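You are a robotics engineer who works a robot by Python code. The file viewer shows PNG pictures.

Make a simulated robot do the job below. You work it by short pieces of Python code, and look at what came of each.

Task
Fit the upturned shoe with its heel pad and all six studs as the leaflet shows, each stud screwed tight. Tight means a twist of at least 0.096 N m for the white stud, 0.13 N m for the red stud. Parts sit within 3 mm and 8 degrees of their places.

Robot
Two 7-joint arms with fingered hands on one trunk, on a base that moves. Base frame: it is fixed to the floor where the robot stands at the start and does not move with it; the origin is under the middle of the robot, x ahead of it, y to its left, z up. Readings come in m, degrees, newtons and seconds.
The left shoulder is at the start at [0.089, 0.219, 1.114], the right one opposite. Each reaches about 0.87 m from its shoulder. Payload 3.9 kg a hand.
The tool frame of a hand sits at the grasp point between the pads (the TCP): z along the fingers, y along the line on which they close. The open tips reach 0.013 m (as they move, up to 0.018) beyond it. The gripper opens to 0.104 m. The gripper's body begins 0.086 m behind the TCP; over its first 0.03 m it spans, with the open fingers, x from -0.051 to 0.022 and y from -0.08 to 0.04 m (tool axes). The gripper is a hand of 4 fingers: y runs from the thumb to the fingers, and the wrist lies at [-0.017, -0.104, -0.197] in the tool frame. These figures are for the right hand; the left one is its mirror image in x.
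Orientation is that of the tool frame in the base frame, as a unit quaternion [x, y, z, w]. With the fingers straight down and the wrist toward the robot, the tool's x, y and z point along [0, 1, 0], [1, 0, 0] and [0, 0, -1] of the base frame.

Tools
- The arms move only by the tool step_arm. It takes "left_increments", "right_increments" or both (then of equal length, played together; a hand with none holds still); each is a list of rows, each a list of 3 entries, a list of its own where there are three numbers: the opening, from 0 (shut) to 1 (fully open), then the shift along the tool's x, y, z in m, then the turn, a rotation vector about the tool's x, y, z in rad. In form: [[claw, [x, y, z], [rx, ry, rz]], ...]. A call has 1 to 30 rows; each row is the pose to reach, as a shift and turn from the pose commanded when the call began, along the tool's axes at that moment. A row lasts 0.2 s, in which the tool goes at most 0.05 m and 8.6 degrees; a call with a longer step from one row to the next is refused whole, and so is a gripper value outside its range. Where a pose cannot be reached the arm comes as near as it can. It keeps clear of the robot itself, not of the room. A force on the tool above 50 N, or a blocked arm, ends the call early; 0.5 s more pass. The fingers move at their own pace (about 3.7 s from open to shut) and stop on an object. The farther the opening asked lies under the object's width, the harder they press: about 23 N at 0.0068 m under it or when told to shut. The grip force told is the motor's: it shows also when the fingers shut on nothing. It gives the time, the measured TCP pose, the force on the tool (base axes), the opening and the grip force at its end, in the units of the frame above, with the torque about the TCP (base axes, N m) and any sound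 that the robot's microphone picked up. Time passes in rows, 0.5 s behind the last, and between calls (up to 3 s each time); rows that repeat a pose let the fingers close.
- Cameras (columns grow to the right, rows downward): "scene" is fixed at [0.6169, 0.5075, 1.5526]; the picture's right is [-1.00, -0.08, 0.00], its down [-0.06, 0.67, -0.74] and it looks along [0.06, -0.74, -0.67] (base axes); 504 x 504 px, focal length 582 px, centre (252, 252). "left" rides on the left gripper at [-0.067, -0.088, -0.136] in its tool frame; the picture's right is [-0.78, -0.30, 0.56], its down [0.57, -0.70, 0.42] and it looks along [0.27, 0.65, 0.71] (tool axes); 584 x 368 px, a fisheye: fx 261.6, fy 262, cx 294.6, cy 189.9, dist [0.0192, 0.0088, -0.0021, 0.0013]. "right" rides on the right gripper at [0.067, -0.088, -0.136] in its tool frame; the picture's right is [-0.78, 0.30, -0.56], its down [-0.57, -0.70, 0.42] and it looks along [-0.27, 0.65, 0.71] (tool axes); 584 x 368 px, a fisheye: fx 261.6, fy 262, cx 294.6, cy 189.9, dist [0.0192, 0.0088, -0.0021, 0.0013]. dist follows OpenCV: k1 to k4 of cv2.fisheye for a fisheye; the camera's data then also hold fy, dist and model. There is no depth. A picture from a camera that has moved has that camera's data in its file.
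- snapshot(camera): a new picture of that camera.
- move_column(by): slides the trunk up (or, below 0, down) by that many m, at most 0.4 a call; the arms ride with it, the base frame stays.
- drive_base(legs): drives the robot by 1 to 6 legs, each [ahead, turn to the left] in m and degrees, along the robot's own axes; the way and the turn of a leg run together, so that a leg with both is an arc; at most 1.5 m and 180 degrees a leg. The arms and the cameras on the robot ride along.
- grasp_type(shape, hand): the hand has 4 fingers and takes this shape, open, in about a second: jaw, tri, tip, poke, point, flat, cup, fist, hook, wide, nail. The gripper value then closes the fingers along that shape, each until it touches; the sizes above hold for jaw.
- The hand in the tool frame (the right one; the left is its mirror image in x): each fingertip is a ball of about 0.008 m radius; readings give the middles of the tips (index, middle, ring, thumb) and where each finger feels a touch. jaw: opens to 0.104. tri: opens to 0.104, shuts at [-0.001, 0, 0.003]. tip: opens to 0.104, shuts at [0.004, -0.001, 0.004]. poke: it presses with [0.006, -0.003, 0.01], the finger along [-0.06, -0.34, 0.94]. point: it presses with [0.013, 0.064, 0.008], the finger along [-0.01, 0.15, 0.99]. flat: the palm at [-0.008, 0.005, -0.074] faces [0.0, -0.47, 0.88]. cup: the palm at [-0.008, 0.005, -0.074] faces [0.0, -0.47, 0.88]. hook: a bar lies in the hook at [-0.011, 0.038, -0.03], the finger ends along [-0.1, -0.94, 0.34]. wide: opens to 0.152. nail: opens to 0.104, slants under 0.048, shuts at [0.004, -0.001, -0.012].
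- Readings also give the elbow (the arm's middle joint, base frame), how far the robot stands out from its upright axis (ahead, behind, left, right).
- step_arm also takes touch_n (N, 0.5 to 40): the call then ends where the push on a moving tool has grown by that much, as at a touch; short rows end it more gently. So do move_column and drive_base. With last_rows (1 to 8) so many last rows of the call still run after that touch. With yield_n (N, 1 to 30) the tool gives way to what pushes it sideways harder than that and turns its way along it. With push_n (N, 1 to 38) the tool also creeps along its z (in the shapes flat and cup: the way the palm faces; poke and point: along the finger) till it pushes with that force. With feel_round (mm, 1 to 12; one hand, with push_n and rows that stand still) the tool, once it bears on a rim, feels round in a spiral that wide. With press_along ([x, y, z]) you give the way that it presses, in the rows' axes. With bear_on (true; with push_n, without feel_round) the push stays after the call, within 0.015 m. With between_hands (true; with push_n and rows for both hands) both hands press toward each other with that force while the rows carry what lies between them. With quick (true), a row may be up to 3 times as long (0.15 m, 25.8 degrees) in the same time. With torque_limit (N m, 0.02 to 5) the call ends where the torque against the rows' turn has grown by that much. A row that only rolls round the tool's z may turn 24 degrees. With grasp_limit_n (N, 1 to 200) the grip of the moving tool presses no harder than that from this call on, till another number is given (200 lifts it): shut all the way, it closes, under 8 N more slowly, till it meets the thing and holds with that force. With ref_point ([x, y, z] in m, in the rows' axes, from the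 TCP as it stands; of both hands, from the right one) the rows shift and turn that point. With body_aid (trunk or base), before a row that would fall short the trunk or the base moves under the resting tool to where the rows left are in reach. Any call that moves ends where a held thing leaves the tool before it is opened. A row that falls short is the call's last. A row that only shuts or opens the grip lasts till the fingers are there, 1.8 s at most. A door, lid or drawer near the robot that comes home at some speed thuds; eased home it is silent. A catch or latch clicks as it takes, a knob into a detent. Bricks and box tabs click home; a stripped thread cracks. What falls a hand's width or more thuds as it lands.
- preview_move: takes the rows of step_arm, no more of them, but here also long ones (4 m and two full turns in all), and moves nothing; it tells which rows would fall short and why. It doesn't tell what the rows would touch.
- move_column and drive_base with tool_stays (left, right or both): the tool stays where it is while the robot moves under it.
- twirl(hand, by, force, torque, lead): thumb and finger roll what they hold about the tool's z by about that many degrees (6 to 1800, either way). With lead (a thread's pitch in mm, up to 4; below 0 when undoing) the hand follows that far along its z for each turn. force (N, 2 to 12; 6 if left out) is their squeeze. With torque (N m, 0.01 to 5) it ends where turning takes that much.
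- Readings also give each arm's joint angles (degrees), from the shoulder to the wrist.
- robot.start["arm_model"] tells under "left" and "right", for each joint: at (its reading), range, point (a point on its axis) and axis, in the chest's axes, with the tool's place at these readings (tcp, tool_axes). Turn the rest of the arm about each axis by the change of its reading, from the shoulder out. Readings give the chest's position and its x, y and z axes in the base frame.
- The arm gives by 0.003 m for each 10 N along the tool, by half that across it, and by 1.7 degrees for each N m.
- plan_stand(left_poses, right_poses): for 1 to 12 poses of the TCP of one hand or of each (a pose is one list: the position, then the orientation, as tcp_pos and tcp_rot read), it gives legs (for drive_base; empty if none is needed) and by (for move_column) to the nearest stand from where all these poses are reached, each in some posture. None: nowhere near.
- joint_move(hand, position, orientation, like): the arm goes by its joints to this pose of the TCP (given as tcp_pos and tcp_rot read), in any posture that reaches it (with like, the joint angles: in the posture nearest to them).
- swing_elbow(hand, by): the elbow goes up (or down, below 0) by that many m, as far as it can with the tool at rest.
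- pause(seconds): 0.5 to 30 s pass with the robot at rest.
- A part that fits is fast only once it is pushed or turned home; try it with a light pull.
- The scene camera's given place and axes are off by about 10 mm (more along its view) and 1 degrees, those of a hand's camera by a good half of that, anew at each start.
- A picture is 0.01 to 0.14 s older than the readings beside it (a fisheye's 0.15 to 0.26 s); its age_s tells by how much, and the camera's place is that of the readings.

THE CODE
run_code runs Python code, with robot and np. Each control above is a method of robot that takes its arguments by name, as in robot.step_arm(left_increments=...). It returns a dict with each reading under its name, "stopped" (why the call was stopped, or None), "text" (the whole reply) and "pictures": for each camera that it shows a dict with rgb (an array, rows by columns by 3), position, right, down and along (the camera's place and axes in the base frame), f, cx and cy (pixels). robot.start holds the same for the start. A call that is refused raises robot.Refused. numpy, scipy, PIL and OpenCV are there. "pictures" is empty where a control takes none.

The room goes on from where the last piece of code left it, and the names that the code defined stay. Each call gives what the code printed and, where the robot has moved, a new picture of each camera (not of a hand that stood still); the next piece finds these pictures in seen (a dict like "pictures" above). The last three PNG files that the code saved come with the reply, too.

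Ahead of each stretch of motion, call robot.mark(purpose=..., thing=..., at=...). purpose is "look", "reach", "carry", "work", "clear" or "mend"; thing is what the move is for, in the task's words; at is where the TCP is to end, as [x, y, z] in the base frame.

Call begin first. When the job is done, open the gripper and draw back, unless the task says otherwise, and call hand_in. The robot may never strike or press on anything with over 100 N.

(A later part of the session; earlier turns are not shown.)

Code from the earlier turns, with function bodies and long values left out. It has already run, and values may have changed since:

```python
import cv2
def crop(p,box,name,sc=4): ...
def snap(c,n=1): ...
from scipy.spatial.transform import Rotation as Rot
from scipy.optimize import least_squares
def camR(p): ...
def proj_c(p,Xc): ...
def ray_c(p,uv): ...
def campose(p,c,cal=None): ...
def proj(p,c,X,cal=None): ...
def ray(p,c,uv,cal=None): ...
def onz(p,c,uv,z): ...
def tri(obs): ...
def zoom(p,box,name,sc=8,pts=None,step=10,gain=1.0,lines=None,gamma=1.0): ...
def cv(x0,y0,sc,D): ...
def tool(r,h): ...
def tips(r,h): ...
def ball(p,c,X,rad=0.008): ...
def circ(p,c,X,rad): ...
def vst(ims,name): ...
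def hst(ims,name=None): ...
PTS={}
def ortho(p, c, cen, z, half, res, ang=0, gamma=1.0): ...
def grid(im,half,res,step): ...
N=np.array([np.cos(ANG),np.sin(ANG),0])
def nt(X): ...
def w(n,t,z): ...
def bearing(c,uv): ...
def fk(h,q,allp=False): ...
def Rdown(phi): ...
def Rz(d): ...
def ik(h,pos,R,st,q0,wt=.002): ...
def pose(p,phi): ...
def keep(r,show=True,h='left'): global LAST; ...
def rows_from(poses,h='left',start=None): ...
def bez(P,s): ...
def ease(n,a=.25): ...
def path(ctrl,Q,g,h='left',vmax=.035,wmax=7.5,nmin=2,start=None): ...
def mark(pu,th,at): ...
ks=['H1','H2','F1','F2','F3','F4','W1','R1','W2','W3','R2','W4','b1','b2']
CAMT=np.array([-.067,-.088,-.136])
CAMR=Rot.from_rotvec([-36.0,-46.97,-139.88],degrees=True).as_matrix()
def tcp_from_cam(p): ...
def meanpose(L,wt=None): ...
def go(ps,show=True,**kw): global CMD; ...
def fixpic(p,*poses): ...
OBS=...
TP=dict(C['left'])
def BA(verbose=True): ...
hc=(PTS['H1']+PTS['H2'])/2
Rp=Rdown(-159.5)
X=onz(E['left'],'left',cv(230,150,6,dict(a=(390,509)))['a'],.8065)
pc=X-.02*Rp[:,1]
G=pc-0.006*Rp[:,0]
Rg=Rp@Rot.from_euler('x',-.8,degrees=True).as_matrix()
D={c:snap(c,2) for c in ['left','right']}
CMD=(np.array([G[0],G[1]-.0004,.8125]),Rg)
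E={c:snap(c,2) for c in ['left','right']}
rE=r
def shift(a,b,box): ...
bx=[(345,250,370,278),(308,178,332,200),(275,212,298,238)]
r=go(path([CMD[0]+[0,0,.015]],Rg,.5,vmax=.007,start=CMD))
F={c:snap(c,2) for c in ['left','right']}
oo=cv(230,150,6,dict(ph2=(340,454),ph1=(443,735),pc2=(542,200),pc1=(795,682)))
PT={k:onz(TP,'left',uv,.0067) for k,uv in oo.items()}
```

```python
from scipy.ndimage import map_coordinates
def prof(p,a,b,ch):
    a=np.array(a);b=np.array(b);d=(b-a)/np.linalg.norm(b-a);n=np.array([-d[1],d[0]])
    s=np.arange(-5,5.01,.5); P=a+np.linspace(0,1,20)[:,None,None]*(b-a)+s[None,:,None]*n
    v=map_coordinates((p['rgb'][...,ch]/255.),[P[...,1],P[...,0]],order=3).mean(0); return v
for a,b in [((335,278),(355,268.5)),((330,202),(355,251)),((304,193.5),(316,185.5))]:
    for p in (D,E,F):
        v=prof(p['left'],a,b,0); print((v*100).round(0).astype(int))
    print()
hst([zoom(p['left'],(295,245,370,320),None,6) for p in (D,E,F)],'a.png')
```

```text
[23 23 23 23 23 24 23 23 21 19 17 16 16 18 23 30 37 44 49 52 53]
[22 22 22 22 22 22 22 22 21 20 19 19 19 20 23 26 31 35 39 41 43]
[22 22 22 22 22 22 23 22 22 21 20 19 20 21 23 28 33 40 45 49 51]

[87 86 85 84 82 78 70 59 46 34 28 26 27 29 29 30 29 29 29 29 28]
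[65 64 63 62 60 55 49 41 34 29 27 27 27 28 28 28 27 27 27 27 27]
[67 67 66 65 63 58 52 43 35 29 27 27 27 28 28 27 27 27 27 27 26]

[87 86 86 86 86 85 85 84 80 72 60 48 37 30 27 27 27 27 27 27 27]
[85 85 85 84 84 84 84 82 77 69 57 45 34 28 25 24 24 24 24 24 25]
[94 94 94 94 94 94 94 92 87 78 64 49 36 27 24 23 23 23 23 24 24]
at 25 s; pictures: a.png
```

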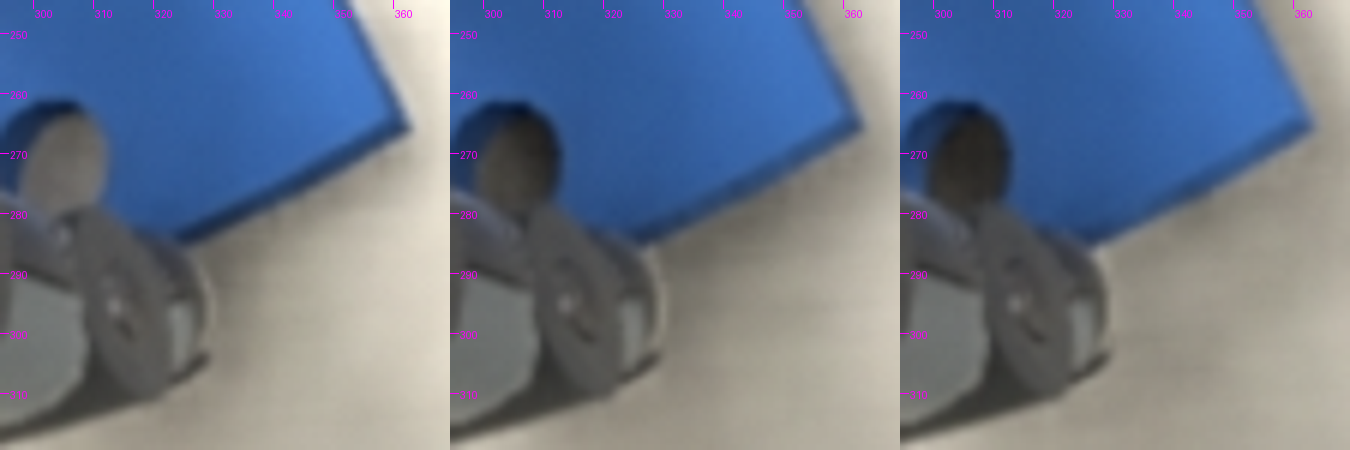

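```python
ZKN=[('ph1',.8066,.0005)]; BA()
hc=(PTS['H1']+PTS['H2'])/2
PT={k:onz(TP,'left',uv,.0067) for k,uv in oo.items()}; print(PT)
off=(PT['ph1']+PT['ph2'])/2
Rq=Rdown(-23.9)@Rot.from_euler('x',-.6,degrees=True).as_matrix()
tgt=hc+[0,0,.014]-Rq@off; print(tgt)
ps=path([[CMD[0][0],CMD[0][1],1.03],[tgt[0],tgt[1],1.04],tgt],Rq,.5,wmax=8,start=CMD)
pv=robot.preview_move(left_increments=rows_from(ps,start=CMD)); print(len(ps),pv['text'])
if 'every row' in pv['text']:
    r=go(ps)
    H={c:snap(c,3) for c in ['scene','left','right']}; rH=r; H['left']=fixpic(H['left'],tool(r,'left'),CMD); print(H['left']['tcp'][0]-CMD[0])
    zoom(H['left'],(230,130,420,325),'a.png',5,[proj(H['left'],'left',PTS[k])[0] for k in ks],gamma=.8)
    zoom(H['scene'],(190,250,300,360),'b.png',8,[proj(H['scene'],'scene',PTS[k]+[0,0,.014])[0] for k in ['H1','H2']],gamma=.8)
```

```text
cost 33.8715520096421 136
scene [-5.1 -4.3 22. ] [1.08 0.78 0.25] [1.7 1.5 1.2]
left [-1.9 -0.9 -1.4] [-0.2   0.19 -0.02] [0.6 0.6 0.7]
right [ 2.  -0.2  2.4] [ 0.63  0.59 -0.09] [0.7 0.9 1.2]
F1 [ 0.6589 -0.1588  0.9511] [0.6 0.6 0.6] [0.2, 0.2, 0.2, 0.1]
F2 [ 0.6386 -0.2046  0.9511] [0.6 0.6 0.7] [0.1, 0.4, 0.3, 0.0]
F3 [ 0.6153 -0.1397  0.9511] [0.5 0.5 0.6] [0.1, 0.1, 0.1, 0.1]
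F4 [ 0.5948 -0.1852  0.9511] [0.5 0.6 0.6] [0.2, 0.1, 0.2, 0.1]
H1 [ 0.6963 -0.0647  0.9509] [0.5 0.5 0.7] [0.1, 0.2, 0.2, 0.2]
H2 [ 0.6595 -0.0489  0.951 ] [0.5 0.5 0.6] [0.1, 0.0, 0.2, 0.2]
R1 [ 0.8178 -0.1267  0.8346] [0.9 0.9 1.1] [0.0, 0.2, 0.1, 0.2]
R2 [ 0.7692 -0.2359  0.8345] [0.9 1.  1.1] [0.2, 0.1, 0.1, 0.1]
W1 [ 0.8338 -0.0898  0.8278] [0.9 0.8 1.1] [0.3, 0.4, 0.1, 0.2]
W2 [ 0.802  -0.1632  0.8278] [0.9 0.9 1.1] [0.1, 0.1, 0.2, 0.2]
W3 [ 0.7858 -0.1995  0.8278] [0.9 0.9 1.1] [0.0, 0.4, 0.3, 0.1]
W4 [ 0.7535 -0.2726  0.8278] [0.9 1.1 1.1] [0.2, 0.1, 0.5, 0.2]
b1 [ 0.66   -0.0156  0.8139] [0.7 0.6 0.8] [0.0, 0.3, 0.1, 0.3]
b2 [ 0.6106 -0.126   0.8138] [0.7 0.7 0.8] [0.3, 0.1, 0.5, 0.1, 0.2]
mat [0.8326 0.0369 0.8011] [0.9 0.8 1.4] [0.2, 0.2, 0.2]
pc1 [0.5973 0.0791 0.8061] [0.6 0.5 0.6] [1.0, 0.2]
pc2 [0.5321 0.0585 0.8062] [0.6 0.5 0.5] [0.2, 0.1]
ph1 [0.5945 0.0389 0.8063] [0.6 0.5 0.5] [0.1, 0.1, 0.1, 0.1]
ph2 [0.5563 0.0276 0.8062] [0.6 0.5 0.5] [0.3, 0.1, 0.1, 0.1]
[('r', [1.0, -0.0]), ('r', [-0.7, 0.0]), ('r', [0.6, -2.1]), ('s', [0.5, -0.8]), ('s', [-0.4, 0.6]), ('s', [1.9, -1.2]), ('s', [1.5, -0.0]), ('s', [0.4, 1.2]), ('s', [0.4, 0.7]), ('s', [-0.3, -0.7]), ('l', [0.2, 0.1]), ('l', [0.2, 0.3]), ('l', [-1.7, -1.3]), ('l', [0.4, 0.9]), ('l', [0.9, 0.7])]
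[[-0.   0.   0.  -0.  -0.  -0. ]
 [ 0.  -0.2 -0.1  0.4  0.4  0. ]
 [-0.1  0.2 -0.1 -0.1 -0.  -0.1]
 [-0.1  0.2 -0.1  0.  -0.5  0.6]
 [-0.1 -0.3  0.1  0.4 -0.7 -0.7]]
{'ph2': array([0.00398534, 0.01937104, 0.0067    ]), 'ph1': array([ 0.00379748, -0.02023822,  0.0067    ]), 'pc2': array([-0.03319059,  0.03345466,  0.0067    ]), 'pc1': array([-0.03389617, -0.03538344,  0.0067    ])}
[ 0.67664048 -0.06051432  0.97163462]
23 every row is in reach
left fingertips at the last pose, as now bent (base frame): [[0.708, -0.085, 0.967], [0.715, -0.066, 0.967], [0.683, -0.031, 1.033], [0.64, -0.044, 0.967]]
t 30.0 stopped None | tcp [ 0.6773 -0.0584  0.9692] nt [0.6429 0.221  0.9692] phi -23.83 zax [ 0.0127 -0.0012 -0.9999]
    {'wrist_force': [0.3, 0.1, -0.9], 'torque': [0.01, -0.01, -0.01], 'finger_gap': 0.062, 'gripper_force': 5.1, 'shape': 'tri', 'fingertips': [[-0.0094, 0.039, 0.0041], [0.0109, 0.0381, 0.004], [0.0303, -0.005, -0.0632], [0.0004, -0.0397, 0.0028]], 'touch': [[-0.0105, 0.0326, 0.0063], [0.0115, 0.0316, 0.0058], None, [0.0007, -0.034, 0.0063]], 'joint angles': [51.8, 71.8, -42.2, 119.8, 56.6, -78.2, 57.9], 'elbow': [0.4541, 0.3129, 1.0806], "joints allow a turn about the tool's z of": [200.0, -150.0]} {}
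    meas-cmd mm [array([ 0.7,  2.1, -2.4])] [array([ 0.17, -0.18,  0.07])]
[ 0.00011956  0.00081257 -0.00185112]
at 30 s; pictures: scene, left, a.png, b.png
```

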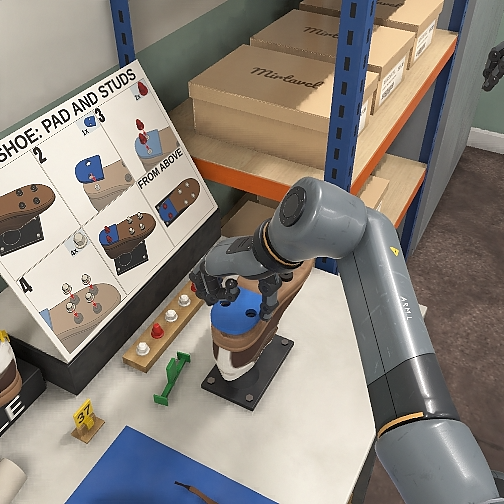

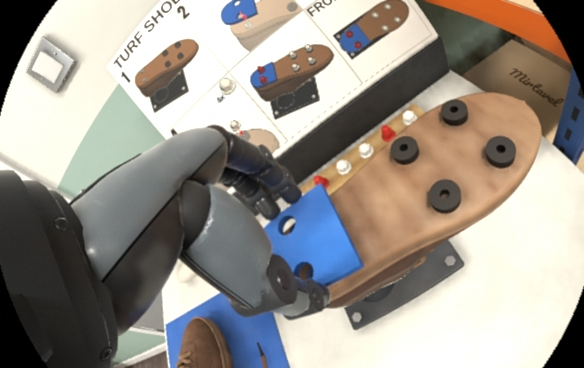

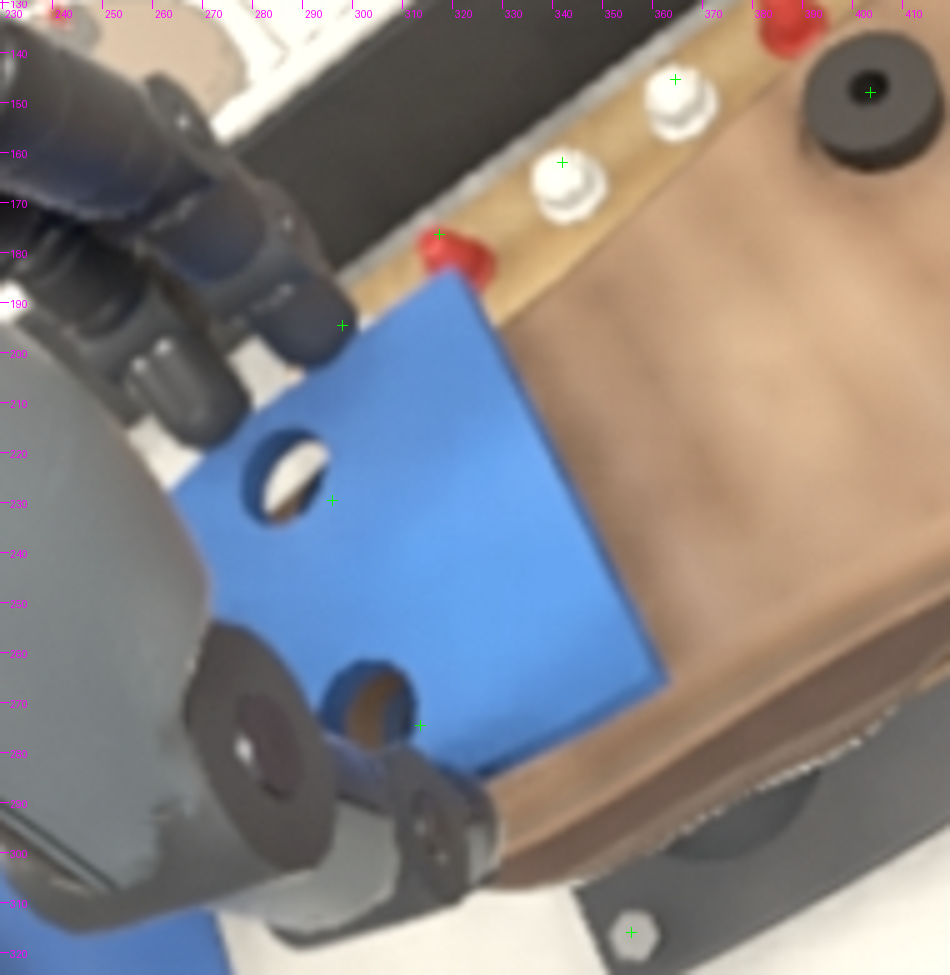

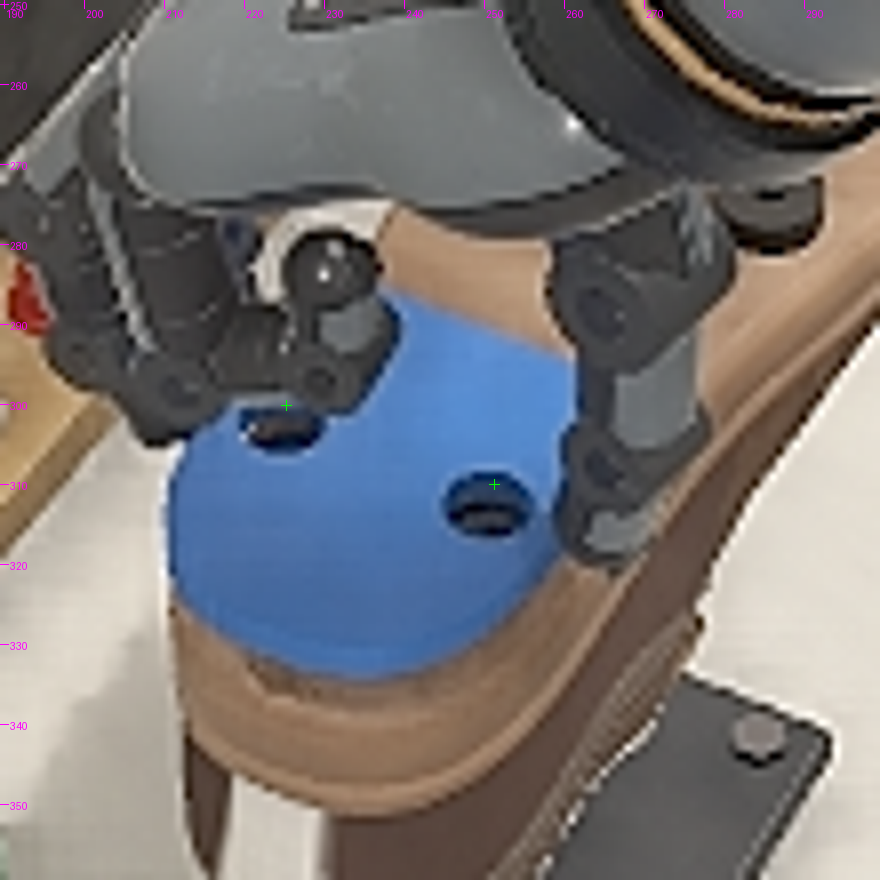

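```python
from scipy import ndimage as ndi
def patch(p,c,X,half,res=.0002):
    n=int(round(2*half/res)); g=(np.arange(n)-n/2+.5)*res; U,V=np.meshgrid(g,g)
    W=np.stack([X[0]+U,X[1]+V,X[2]+0*U],-1)
    uv=proj(p,c,W.reshape(-1,3)).reshape(n,n,2).astype(np.float32)
    return cv2.remap(p['rgb'].astype(np.float32),uv[...,0],uv[...,1],cv2.INTER_CUBIC),W
def findhole(p,c,X,bright=False,r0=.003,r1=.0055,search=.004):
    a,W=patch(p,c,X,.016); g=a.mean(-1)*(-1 if bright else 1); res=.0002
    k=np.arange(-40,41)*res; rr=np.hypot(*np.meshgrid(k,k))
    K=((rr>r0)&(rr<r1))/((rr>r0)&(rr<r1)).sum()-(rr<=r0)/(rr<=r0).sum()
    s=cv2.filter2D(g,-1,K.astype(np.float32)); s[np.linalg.norm(W-X,axis=-1)>search]=-1e9
    i=np.unravel_index(s.argmax(),s.shape); return W[i],s[i]
def obs_auto(p,c,keys):
    o={}
    for k in keys:
        X,s=findhole(p,c,PTS[k],True,.0055,.008) if k[0]=='b' else findhole(p,c,PTS[k])
        o[k]=tuple(proj(p,c,X)[0]); print(k,((X-PTS[k])*1e3).round(1),round(float(s)),end='; ')
    print(); return o
o4=obs_auto(H['left'],'left',['F1','F2','F3','F4','b1','b2'])
zoom(H['left'],(330,90,530,330),'a.png',5,o4.values(),gamma=.8)
def pnp(p,o,sp=.0008,sr=.0015):
    t,R=p['tcp']; X=np.array([PTS[k] for k in o]); U=np.array(list(o.values()))
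    def mk(x):
        q=dict(p); t2=t+x[:3]; R2=Rot.from_rotvec(x[3:]).as_matrix()@R; q['position']=t2+R2@CAMT; q['right'],q['down'],q['along']=(R2@CAMR).T; q['tcp']=(t2,R2); return q
    s=least_squares(lambda x:np.r_[((proj(mk(x),'left',X)-U)/.3).ravel(),x[:3]/sp,x[3:]/sr],np.zeros(6),x_scale=.001)
    print('pnp',(s.x[:3]*1e3).round(2),np.degrees(s.x[3:]).round(2),'res px',(s.fun[:-6]*.3).round(1)); return mk(s.x)
H['left']=fixpic(H['left']['all'][0]|{'rgb':H['left']['rgb'],'all':H['left']['all']},tool(rH,'left'))
q=pnp(H['left'],o4); t,R=q['tcp']; print(t-CMD[0])
oo2=cv(230,130,5,dict(ph2=(284,478),ph1=(369,713)))
for k,hk in (('ph2','H1'),('ph1','H2')): print(k,(t+R@onz(TP,'left',oo2[k],.0067)-PTS[hk])*1e3)
X=onz(H['scene'],'scene',cv(190,250,8,dict(a=(488,504)))['a'],t[2]-.0067); print('scene',(X-PTS['H2'])*1e3)
print('tri',(tri([(H['scene'],'scene',cv(190,250,8,dict(a=(488,504)))['a']),(q,'left',oo2['ph1'])])-PTS['H2'])*1e3)
```

```text
F1 [ 0.7 -0.5  0. ] 43; F2 [ 1.1 -0.1  0. ] 45; F3 [ 0.5 -1.5  0. ] 30; F4 [ 1.1 -0.9  0. ] 52; b1 [-1.1  0.3  0. ] 74; b2 [ 0.5 -0.5  0. ] 55; 
pnp [-0.38  0.09  0.74] [-0.15 -0.09 -0.25] res px [ 0.  -0.1  0.5 -0.5 -0.8  0.8  0.4  0.1 -0.2 -0.9  0.3  0. ]
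[-0.00020276  0.00130676 -0.00203173]
ph2 [-0.5195204   1.10936437 12.29644549]
ph1 [ 0.11287227  1.47561154 11.66188136]
scene [ 0.82640636  2.65875672 11.93878707]
tri [ 0.80622799  1.66639591 10.77098473]
at 30 s; pictures: a.png
```

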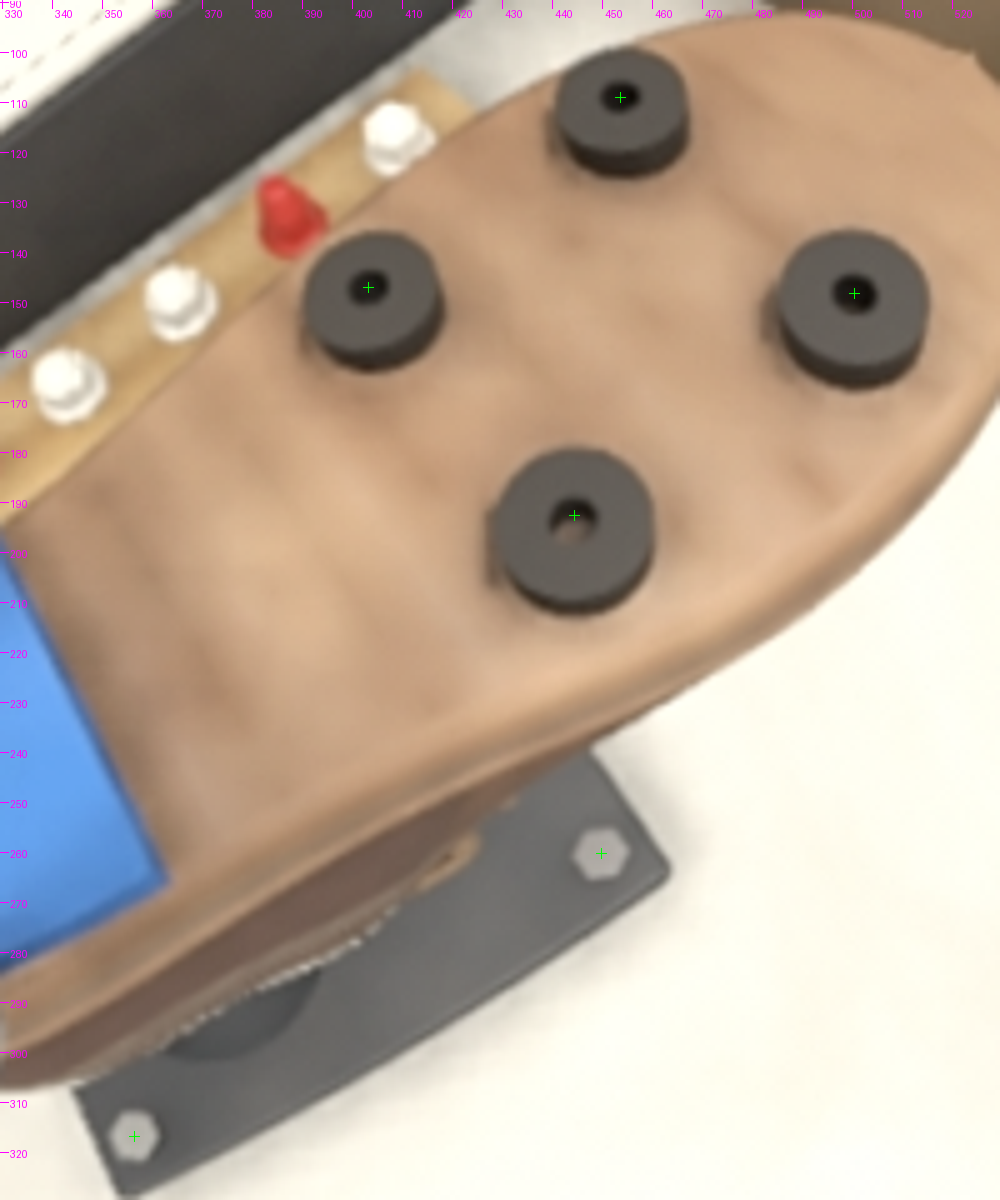

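```python
o4.update(cv(330,90,5,dict(F3=(574,520),W4=(393,118),R2=(271,187),W3=(175,283),W2=(62,366))))
OBS.append((H['left'],'left',o4))
CMD=(q['tcp'][0]+[.0005,.0003,-.0003],CMD[1])
p=CMD[0]+[-.0003,-.0016,0]
r=go([(.5,p+[0,0,-z],Rq) for z in [.001,.003,.005,.007,.009,.0105,.012,.0135]],touch_n=2)
I={c:snap(c,3) for c in ['scene','left','right']}; rI=r; I['left']=fixpic(I['left'],tool(r,'left')); print(I['left']['tcp'][0]-p)
zoom(I['left'],(230,130,420,325),'a.png',5,[proj(I['left'],'left',PTS[k])[0] for k in ks],gamma=.8)
zoom(I['scene'],(190,250,300,360),'b.png',8,[proj(I['scene'],'scene',PTS[k])[0] for k in ['H1','H2']],gamma=.8)
```

```text
t 31.9 stopped None | tcp [ 0.6768 -0.0617  0.9569] nt [0.6438 0.2178 0.9569] phi -23.83 zax [ 0.0127 -0.0012 -0.9999]
    {'wrist_force': [0.0, -0.1, 0.4], 'torque': [0.02, 0.01, 0.03], 'finger_gap': 0.062, 'gripper_force': 4.8, 'shape': 'tri', 'fingertips': [[-0.0094, 0.039, 0.0041], [0.0109, 0.0381, 0.004], [0.0303, -0.005, -0.0632], [0.0011, -0.0399, 0.0035]], 'touch': [[-0.011, 0.0332, 0.0056], [0.0104, 0.0313, 0.0061], None, [0.0001, -0.0345, 0.0053]], 'joint angles': [50.9, 71.2, -43.0, 119.7, 55.0, -77.4, 58.3], 'elbow': [0.4532, 0.3116, 1.0765], "joints allow a turn about the tool's z of": [210.0, -150.0]} {}
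    meas-cmd mm [array([ 0.2, -1.2,  1.1])] [array([ 0.17, -0.18,  0.07])]
[ 0.00011413 -0.00166147 -0.01159224]
at 32 s; pictures: scene, left, a.png, b.png
```

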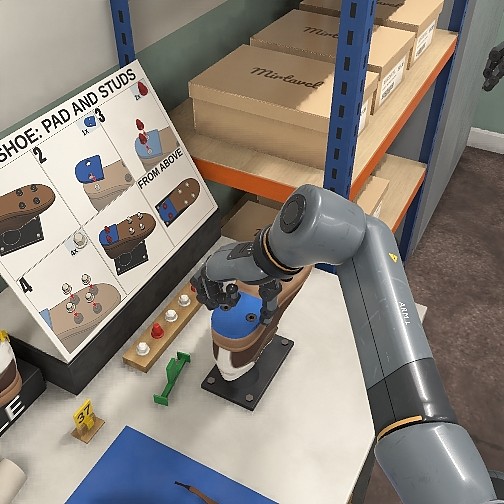

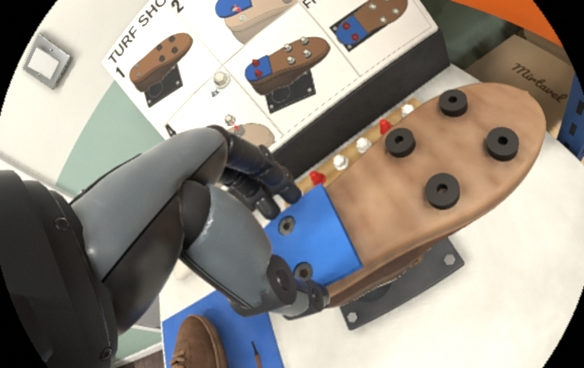

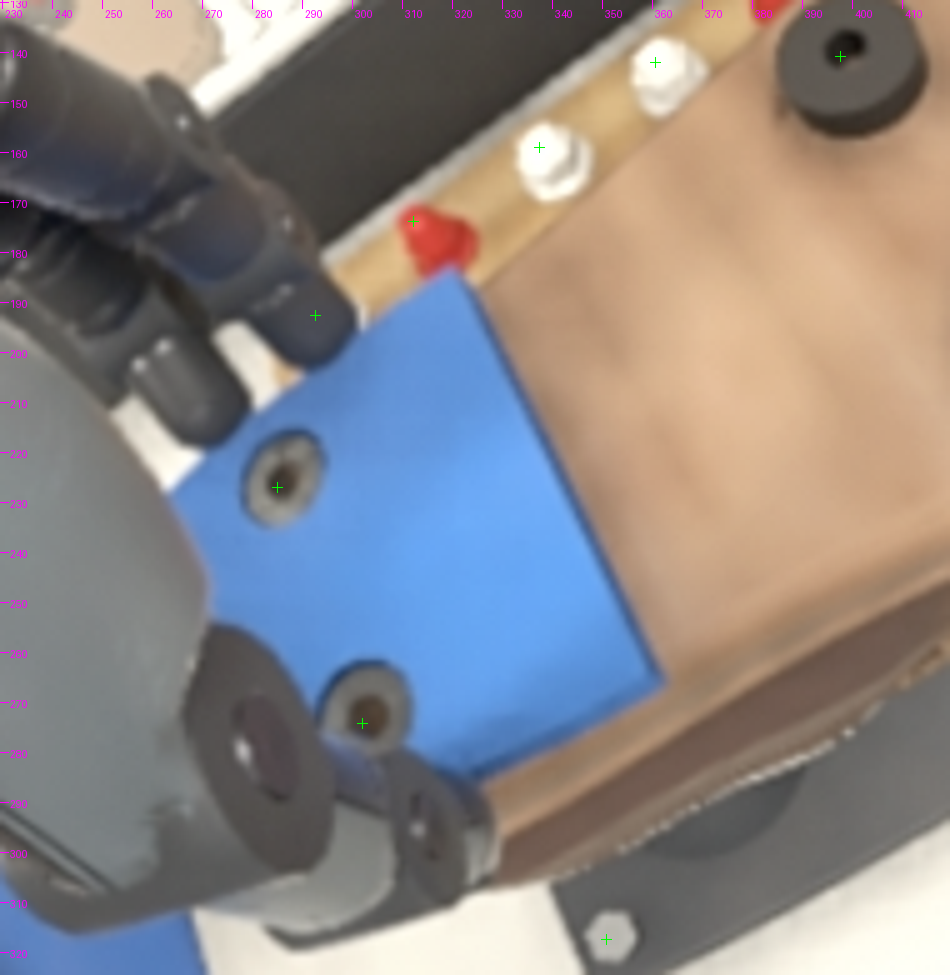

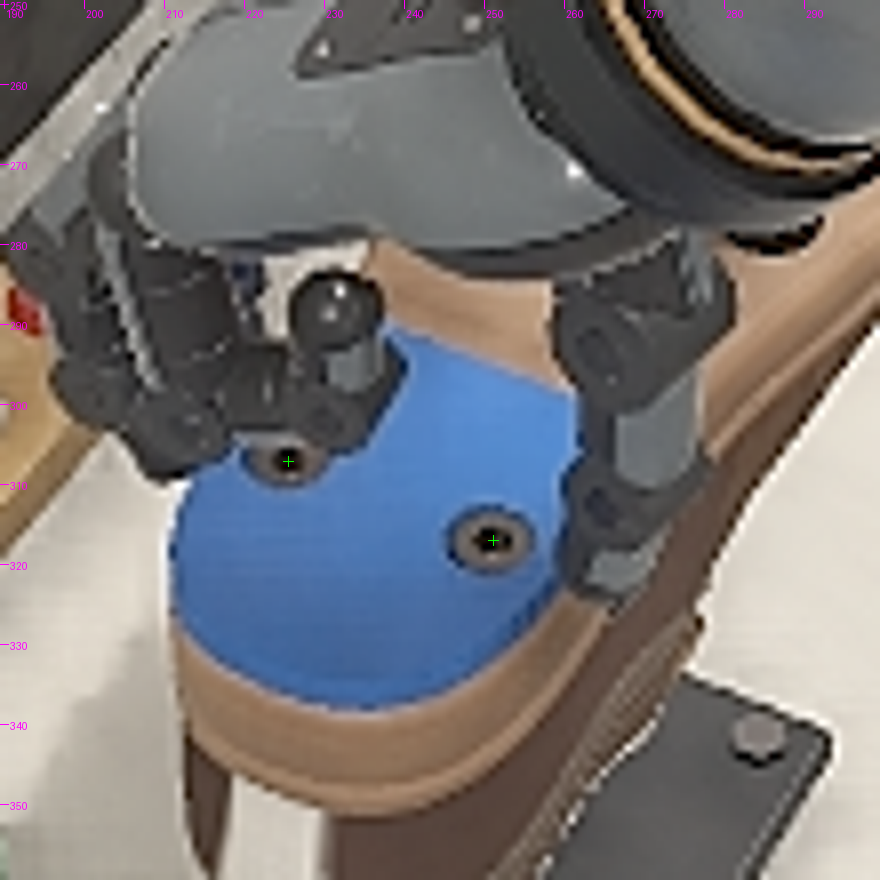

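```python
p=CMD[0].copy()
up=w(.69,.217,1.02)
mark('clear','heel pad',up)
ps=[(.76,p+[0,0,.0005],Rq)]*3+path([p+[0,0,.045],up],Rdown(-23.9),.76,vmax=.025,start=(p+[0,0,.0005],Rq))
r=go(ps)
J0={c:snap(c,2) for c in ['scene','left']}; J0['left']=fixpic(J0['left'],tool(r,'left'))
mark('reach','red stud',PTS['R1']-[0,0,.007])
r=keep(robot.grasp_type(shape='tip',hand='left'))
Rn=Rdown(-23.9)
hov=PTS['R1'].copy(); hov[2]=.90
ps=path([w(.78,.215,1.02),w(.795,.215,.98),hov-.003*N],Rn,.27,vmax=.022,start=CMD); print(len(ps))
r=go(ps)
J={c:snap(c,3) for c in ['scene','left','right']}; rJ=r; J['left']=fixpic(J['left'],tool(r,'left')); print(J['left']['tcp'][0]-CMD[0])
zoom(J['left'],(260,130,480,330),'a.png',5,[proj(J['left'],'left',PTS[k])[0] for k in ks],gamma=.8)
zoom(J['scene'],(90,190,290,380),'b.png',5,gamma=.7)
```

```text
t 34.7 stopped None | tcp [ 0.7186 -0.0829  1.0217] nt [0.6906 0.2153 1.0217] phi -23.83 zax [ 0.0006  0.0028 -1.    ]
    {'wrist_force': [-0.8, 0.6, -0.4], 'torque': [0.0, 0.04, 0.0], 'finger_gap': 0.0788, 'gripper_force': 0.0, 'shape': 'tri', 'fingertips': [[-0.0108, 0.0469, 0.0042], [0.011, 0.0469, 0.0042], [0.0297, -0.007, -0.0539], [-0.0003, -0.0491, 0.0028]], 'joint angles': [63.2, 65.0, -43.8, 106.3, 61.2, -82.3, 51.1], 'elbow': [0.4752, 0.2691, 1.0963], "joints allow a turn about the tool's z of": [120.0, -130.0]} {}
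    meas-cmd mm [array([-0.2, -1.7,  1.7])] [array([ 0.16, -0.03,  0.07])]
t 35.6 stopped None | tcp [ 0.7182 -0.0826  1.0218] nt [0.6901 0.2155 1.0218] phi -23.83 zax [ 0.0017  0.0011 -1.    ]
    {'wrist_force': [-0.1, -0.4, -1.1], 'torque': [-0.03, 0.02, -0.02], 'finger_gap': 0.096, 'gripper_force': 0.1, 'shape': 'tip', 'fingertips': [[-0.0125, 0.058, 0.0033], [0.0106, -0.0038, -0.041], [0.0297, -0.007, -0.0539], [0.0, -0.0607, 0.0009]], 'joint angles': [63.1, 65.1, -43.8, 106.5, 61.1, -82.2, 51.2], 'elbow': [0.4746, 0.2701, 1.0962]} {}
12
t 38.7 stopped None | tcp [ 0.8133 -0.1257  0.9   ] nt [0.7945 0.2146 0.9   ] phi -23.83 zax [ 0.0017  0.0011 -1.    ]
    {'wrist_force': [-0.4, -0.2, 0.4], 'torque': [-0.01, 0.02, -0.01], 'finger_gap': 0.0297, 'gripper_force': 0.1, 'shape': 'tip', 'fingertips': [[-0.0092, 0.0211, 0.0036], [0.011, -0.0029, -0.047], [0.0297, -0.007, -0.0539], [0.0002, -0.0227, 0.0035]], 'joint angles': [64.0, 47.8, -54.2, 76.8, 52.2, -65.5, 42.8], 'elbow': [0.4933, 0.1931, 1.0524], "joints allow a turn about the tool's z of": [60.0, -80.0]} {}
    meas-cmd mm [array([-1.8, -0.2,  0. ])] [array([ 0.06, -0.1 ,  0.07])]
[-0.00254638 -0.00093395  0.00027602]
at 39 s; pictures: scene, left, a.png, b.png
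```

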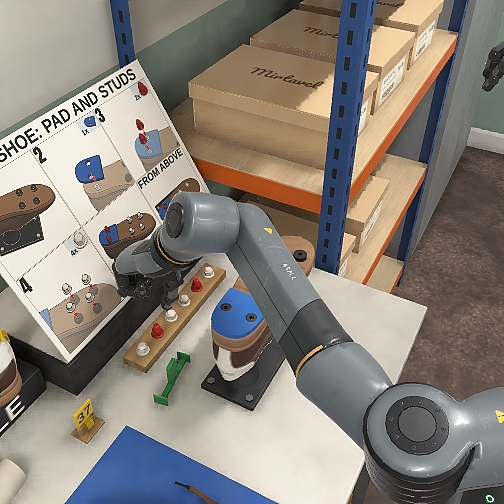

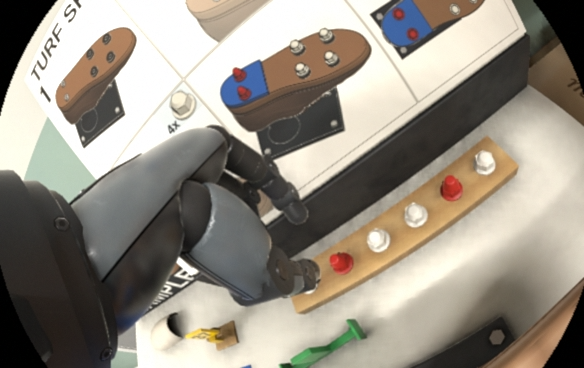

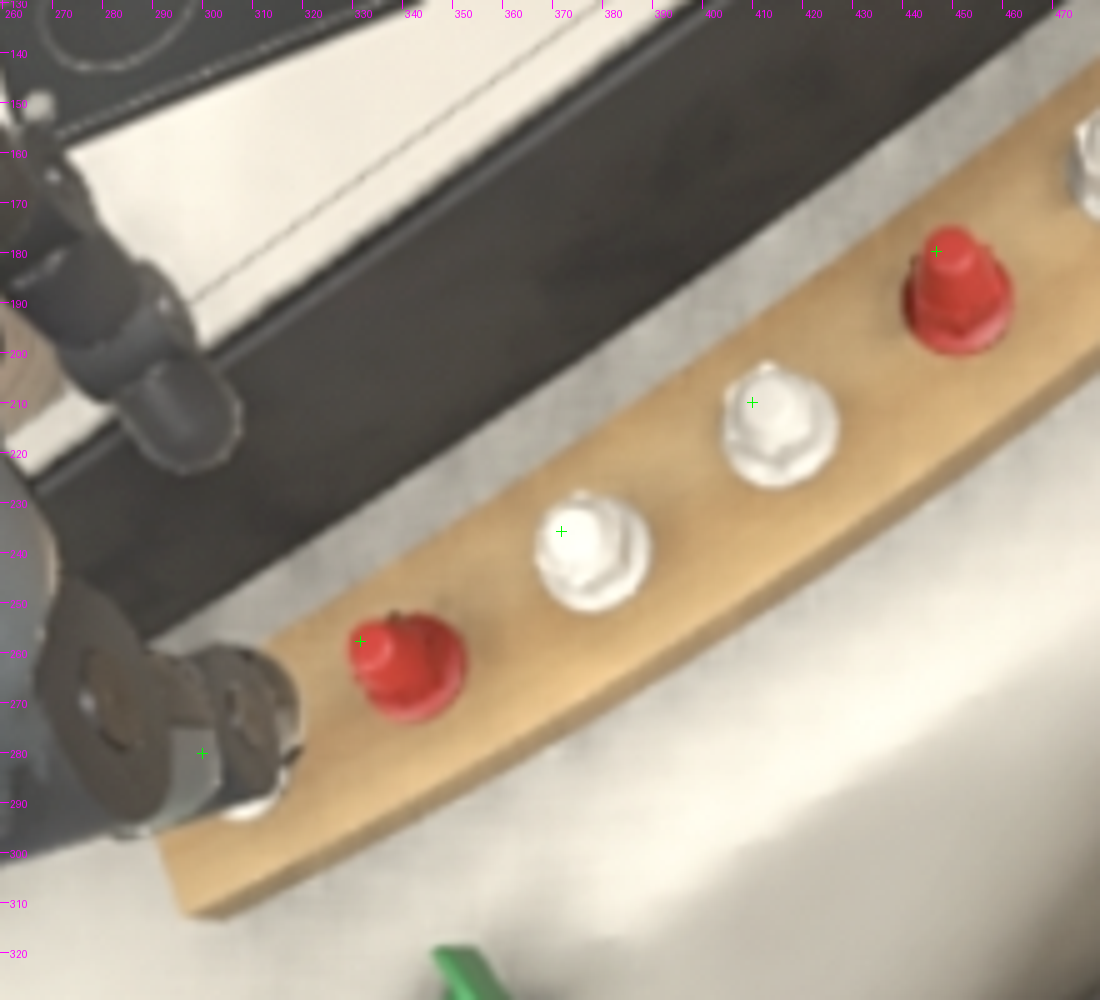

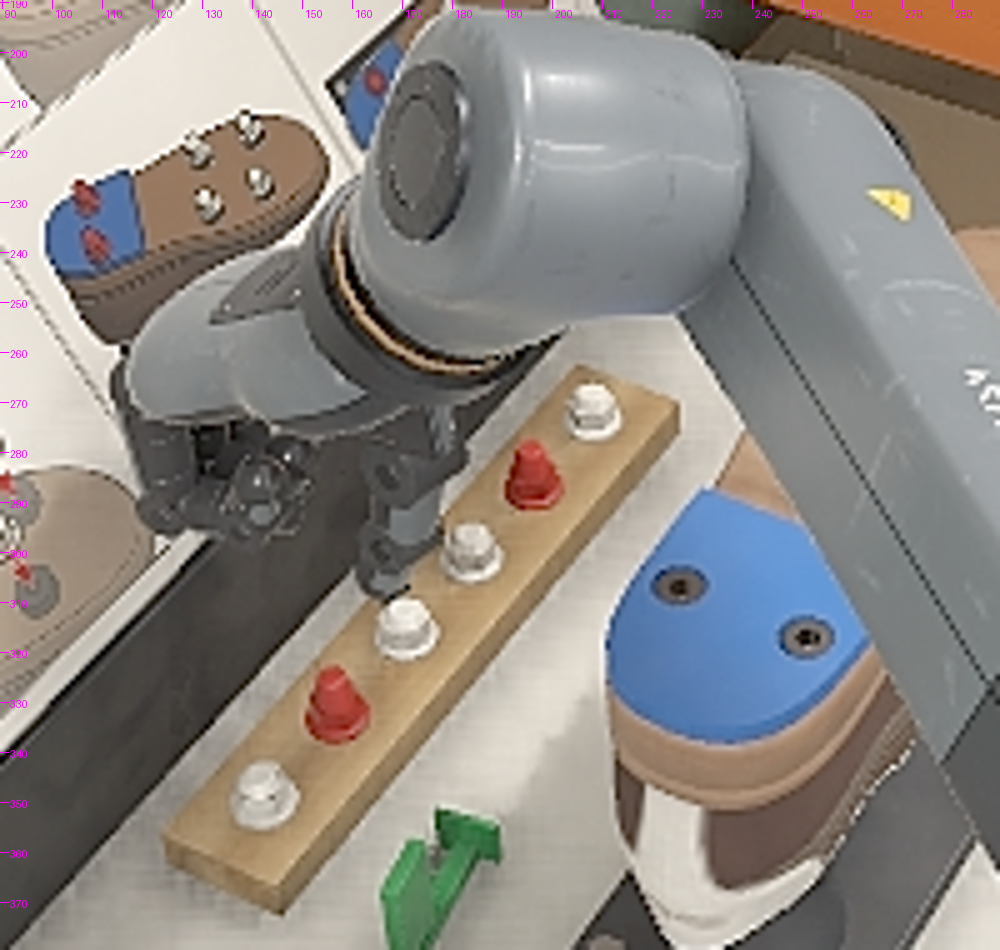

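```python
def onplane(p,c,uv,nv,d):
    o,r=ray(p,c,uv); return o+r*(d-o@nv)/(r@nv)
for uv in [(296,185),(292,190),(270,164),(275,162),(266,156),(228,135),(212,126),(307,212)]:
    print(uv,[onplane(TP,'left',uv,np.array([1,0,0]),x).round(3) for x in (-.010,-.019)])
t,R=J['left']['tcp']
for uv in [(116.5,290),(114,265),(111.5,265),(122,291)]:
    print('scene',uv,[(R.T@(onplane(J['scene'],'scene',uv,R[:,0],R[:,0]@t+x)-t)).round(3) for x in (.012,.035,.045)])
for uv in [(290,257.5),(380,200),(469,130)]: print('base',nt(onz(J['left'],'left',uv,.8005)).round(4))
for uv in [(304,200),(397,130)]: print('edge',[nt(onplane(J['left'],'left',uv,N,n)).round(4) for n in (.84,.845)])
for uv in [(300,198),(388,130)]: print('white edge',[nt(onplane(J['left'],'left',uv,N,n)).round(4) for n in (.84,.845)])
for uv in [(90,333),(127,297)]: print('scene white edge',[nt(onplane(J['scene'],'scene',uv,N,n)).round(4) for n in (.84,.845)])
o5=cv(260,130,5,dict(R1=(371,643),W2=(573,533),W3=(769,401),R2=(951,249)))
o5.update(obs_auto(J['left'],'left',[]))
OBS.append((J['left'],'left',o5))
o6=obs_auto(J0['left'],'left',['H1','F1','F2','F3','F4']); OBS.append((J0['left'],'left',o6))
o7=obs_auto(I['left'],'left',['H1','H2','F1','F2','F4','b1','b2']); OBS.append((I['left'],'left',o7))
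ims=[]
for k in ['R1','W2','W3','R2']:
    u,v=np.round(o5[k]).astype(int); ims.append(zoom(J['left'],(u-14,v-12,u+24,v+26),None,14,gamma=(.8 if k[0]=='R' else 2.5)))
vst([hst(ims[:2]),hst(ims[2:])],'a.png')
zoom(J0['left'],(290,150,530,368),'b.png',4,o6.values())
```

```text
(296, 185) [array([-0.01 ,  0.06 ,  0.023]), array([-0.019,  0.037, -0.003])]
(292, 190) [array([-0.01 ,  0.046,  0.009]), array([-0.019,  0.025, -0.015])]
(270, 164) [array([-0.01 ,  0.061, -0.013]), array([-0.019,  0.037, -0.033])]
(275, 162) [array([-0.01 ,  0.072, -0.003]), array([-0.019,  0.047, -0.024])]
(266, 156) [array([-0.01 ,  0.07 , -0.015]), array([-0.019,  0.044, -0.035])]
(228, 135) [array([-0.01 ,  0.055, -0.06 ]), array([-0.019,  0.032, -0.073])]
(212, 126) [array([-0.01 ,  0.051, -0.075]), array([-0.019,  0.029, -0.085])]
(307, 212) [array([-0.01 ,  0.029,  0.021]), array([-0.019,  0.01 , -0.004])]
scene (116.5, 290) [array([0.012, 0.066, 0.007]), array([ 0.035,  0.042, -0.024]), array([ 0.045,  0.032, -0.038])]
scene (114, 265) [array([ 0.012,  0.061, -0.049]), array([ 0.035,  0.037, -0.077]), array([ 0.045,  0.027, -0.09 ])]
scene (111.5, 265) [array([ 0.012,  0.066, -0.046]), array([ 0.035,  0.042, -0.075]), array([ 0.045,  0.032, -0.088])]
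scene (122, 291) [array([0.012, 0.055, 0.004]), array([ 0.035,  0.032, -0.027]), array([ 0.045,  0.022, -0.041])]
base [0.8415 0.2723 0.8005]
base [0.8396 0.1538 0.8005]
base [0.8433 0.0319 0.8005]
edge [array([0.84  , 0.2043, 0.8726]), array([0.845 , 0.2064, 0.8664])]
edge [array([0.84  , 0.1086, 0.875 ]), array([0.845 , 0.1071, 0.8689])]
white edge [array([0.84  , 0.205 , 0.8778]), array([0.845 , 0.2071, 0.8718])]
white edge [array([0.84  , 0.1153, 0.8815]), array([0.845 , 0.1141, 0.8756])]
scene white edge [array([0.84  , 0.3137, 0.8921]), array([0.845 , 0.3095, 0.8851])]
scene white edge [array([0.84  , 0.2264, 0.8883]), array([0.845 , 0.2213, 0.8813])]

H1 [ 3.3 -1.5  0. ] 53; F1 [ 2.7 -2.9  0. ] 27; F2 [ 2.5 -3.1  0. ] 45; F3 [ 1.5 -2.9  0. ] 32; F4 [ 1.9 -3.1  0. ] 58; 
H1 [-0.1 -1.1  0. ] 52; H2 [ 0.1 -1.1  0. ] 38; F1 [ 0.3 -1.7  0. ] 41; F2 [-0.1 -1.5  0. ] 45; F4 [-0.3 -1.5  0. ] 54; b1 [-0.5 -1.3  0. ] 79; b2 [-0.1 -1.7  0. ] 57;
at 39 s; pictures: a.png, b.png
```

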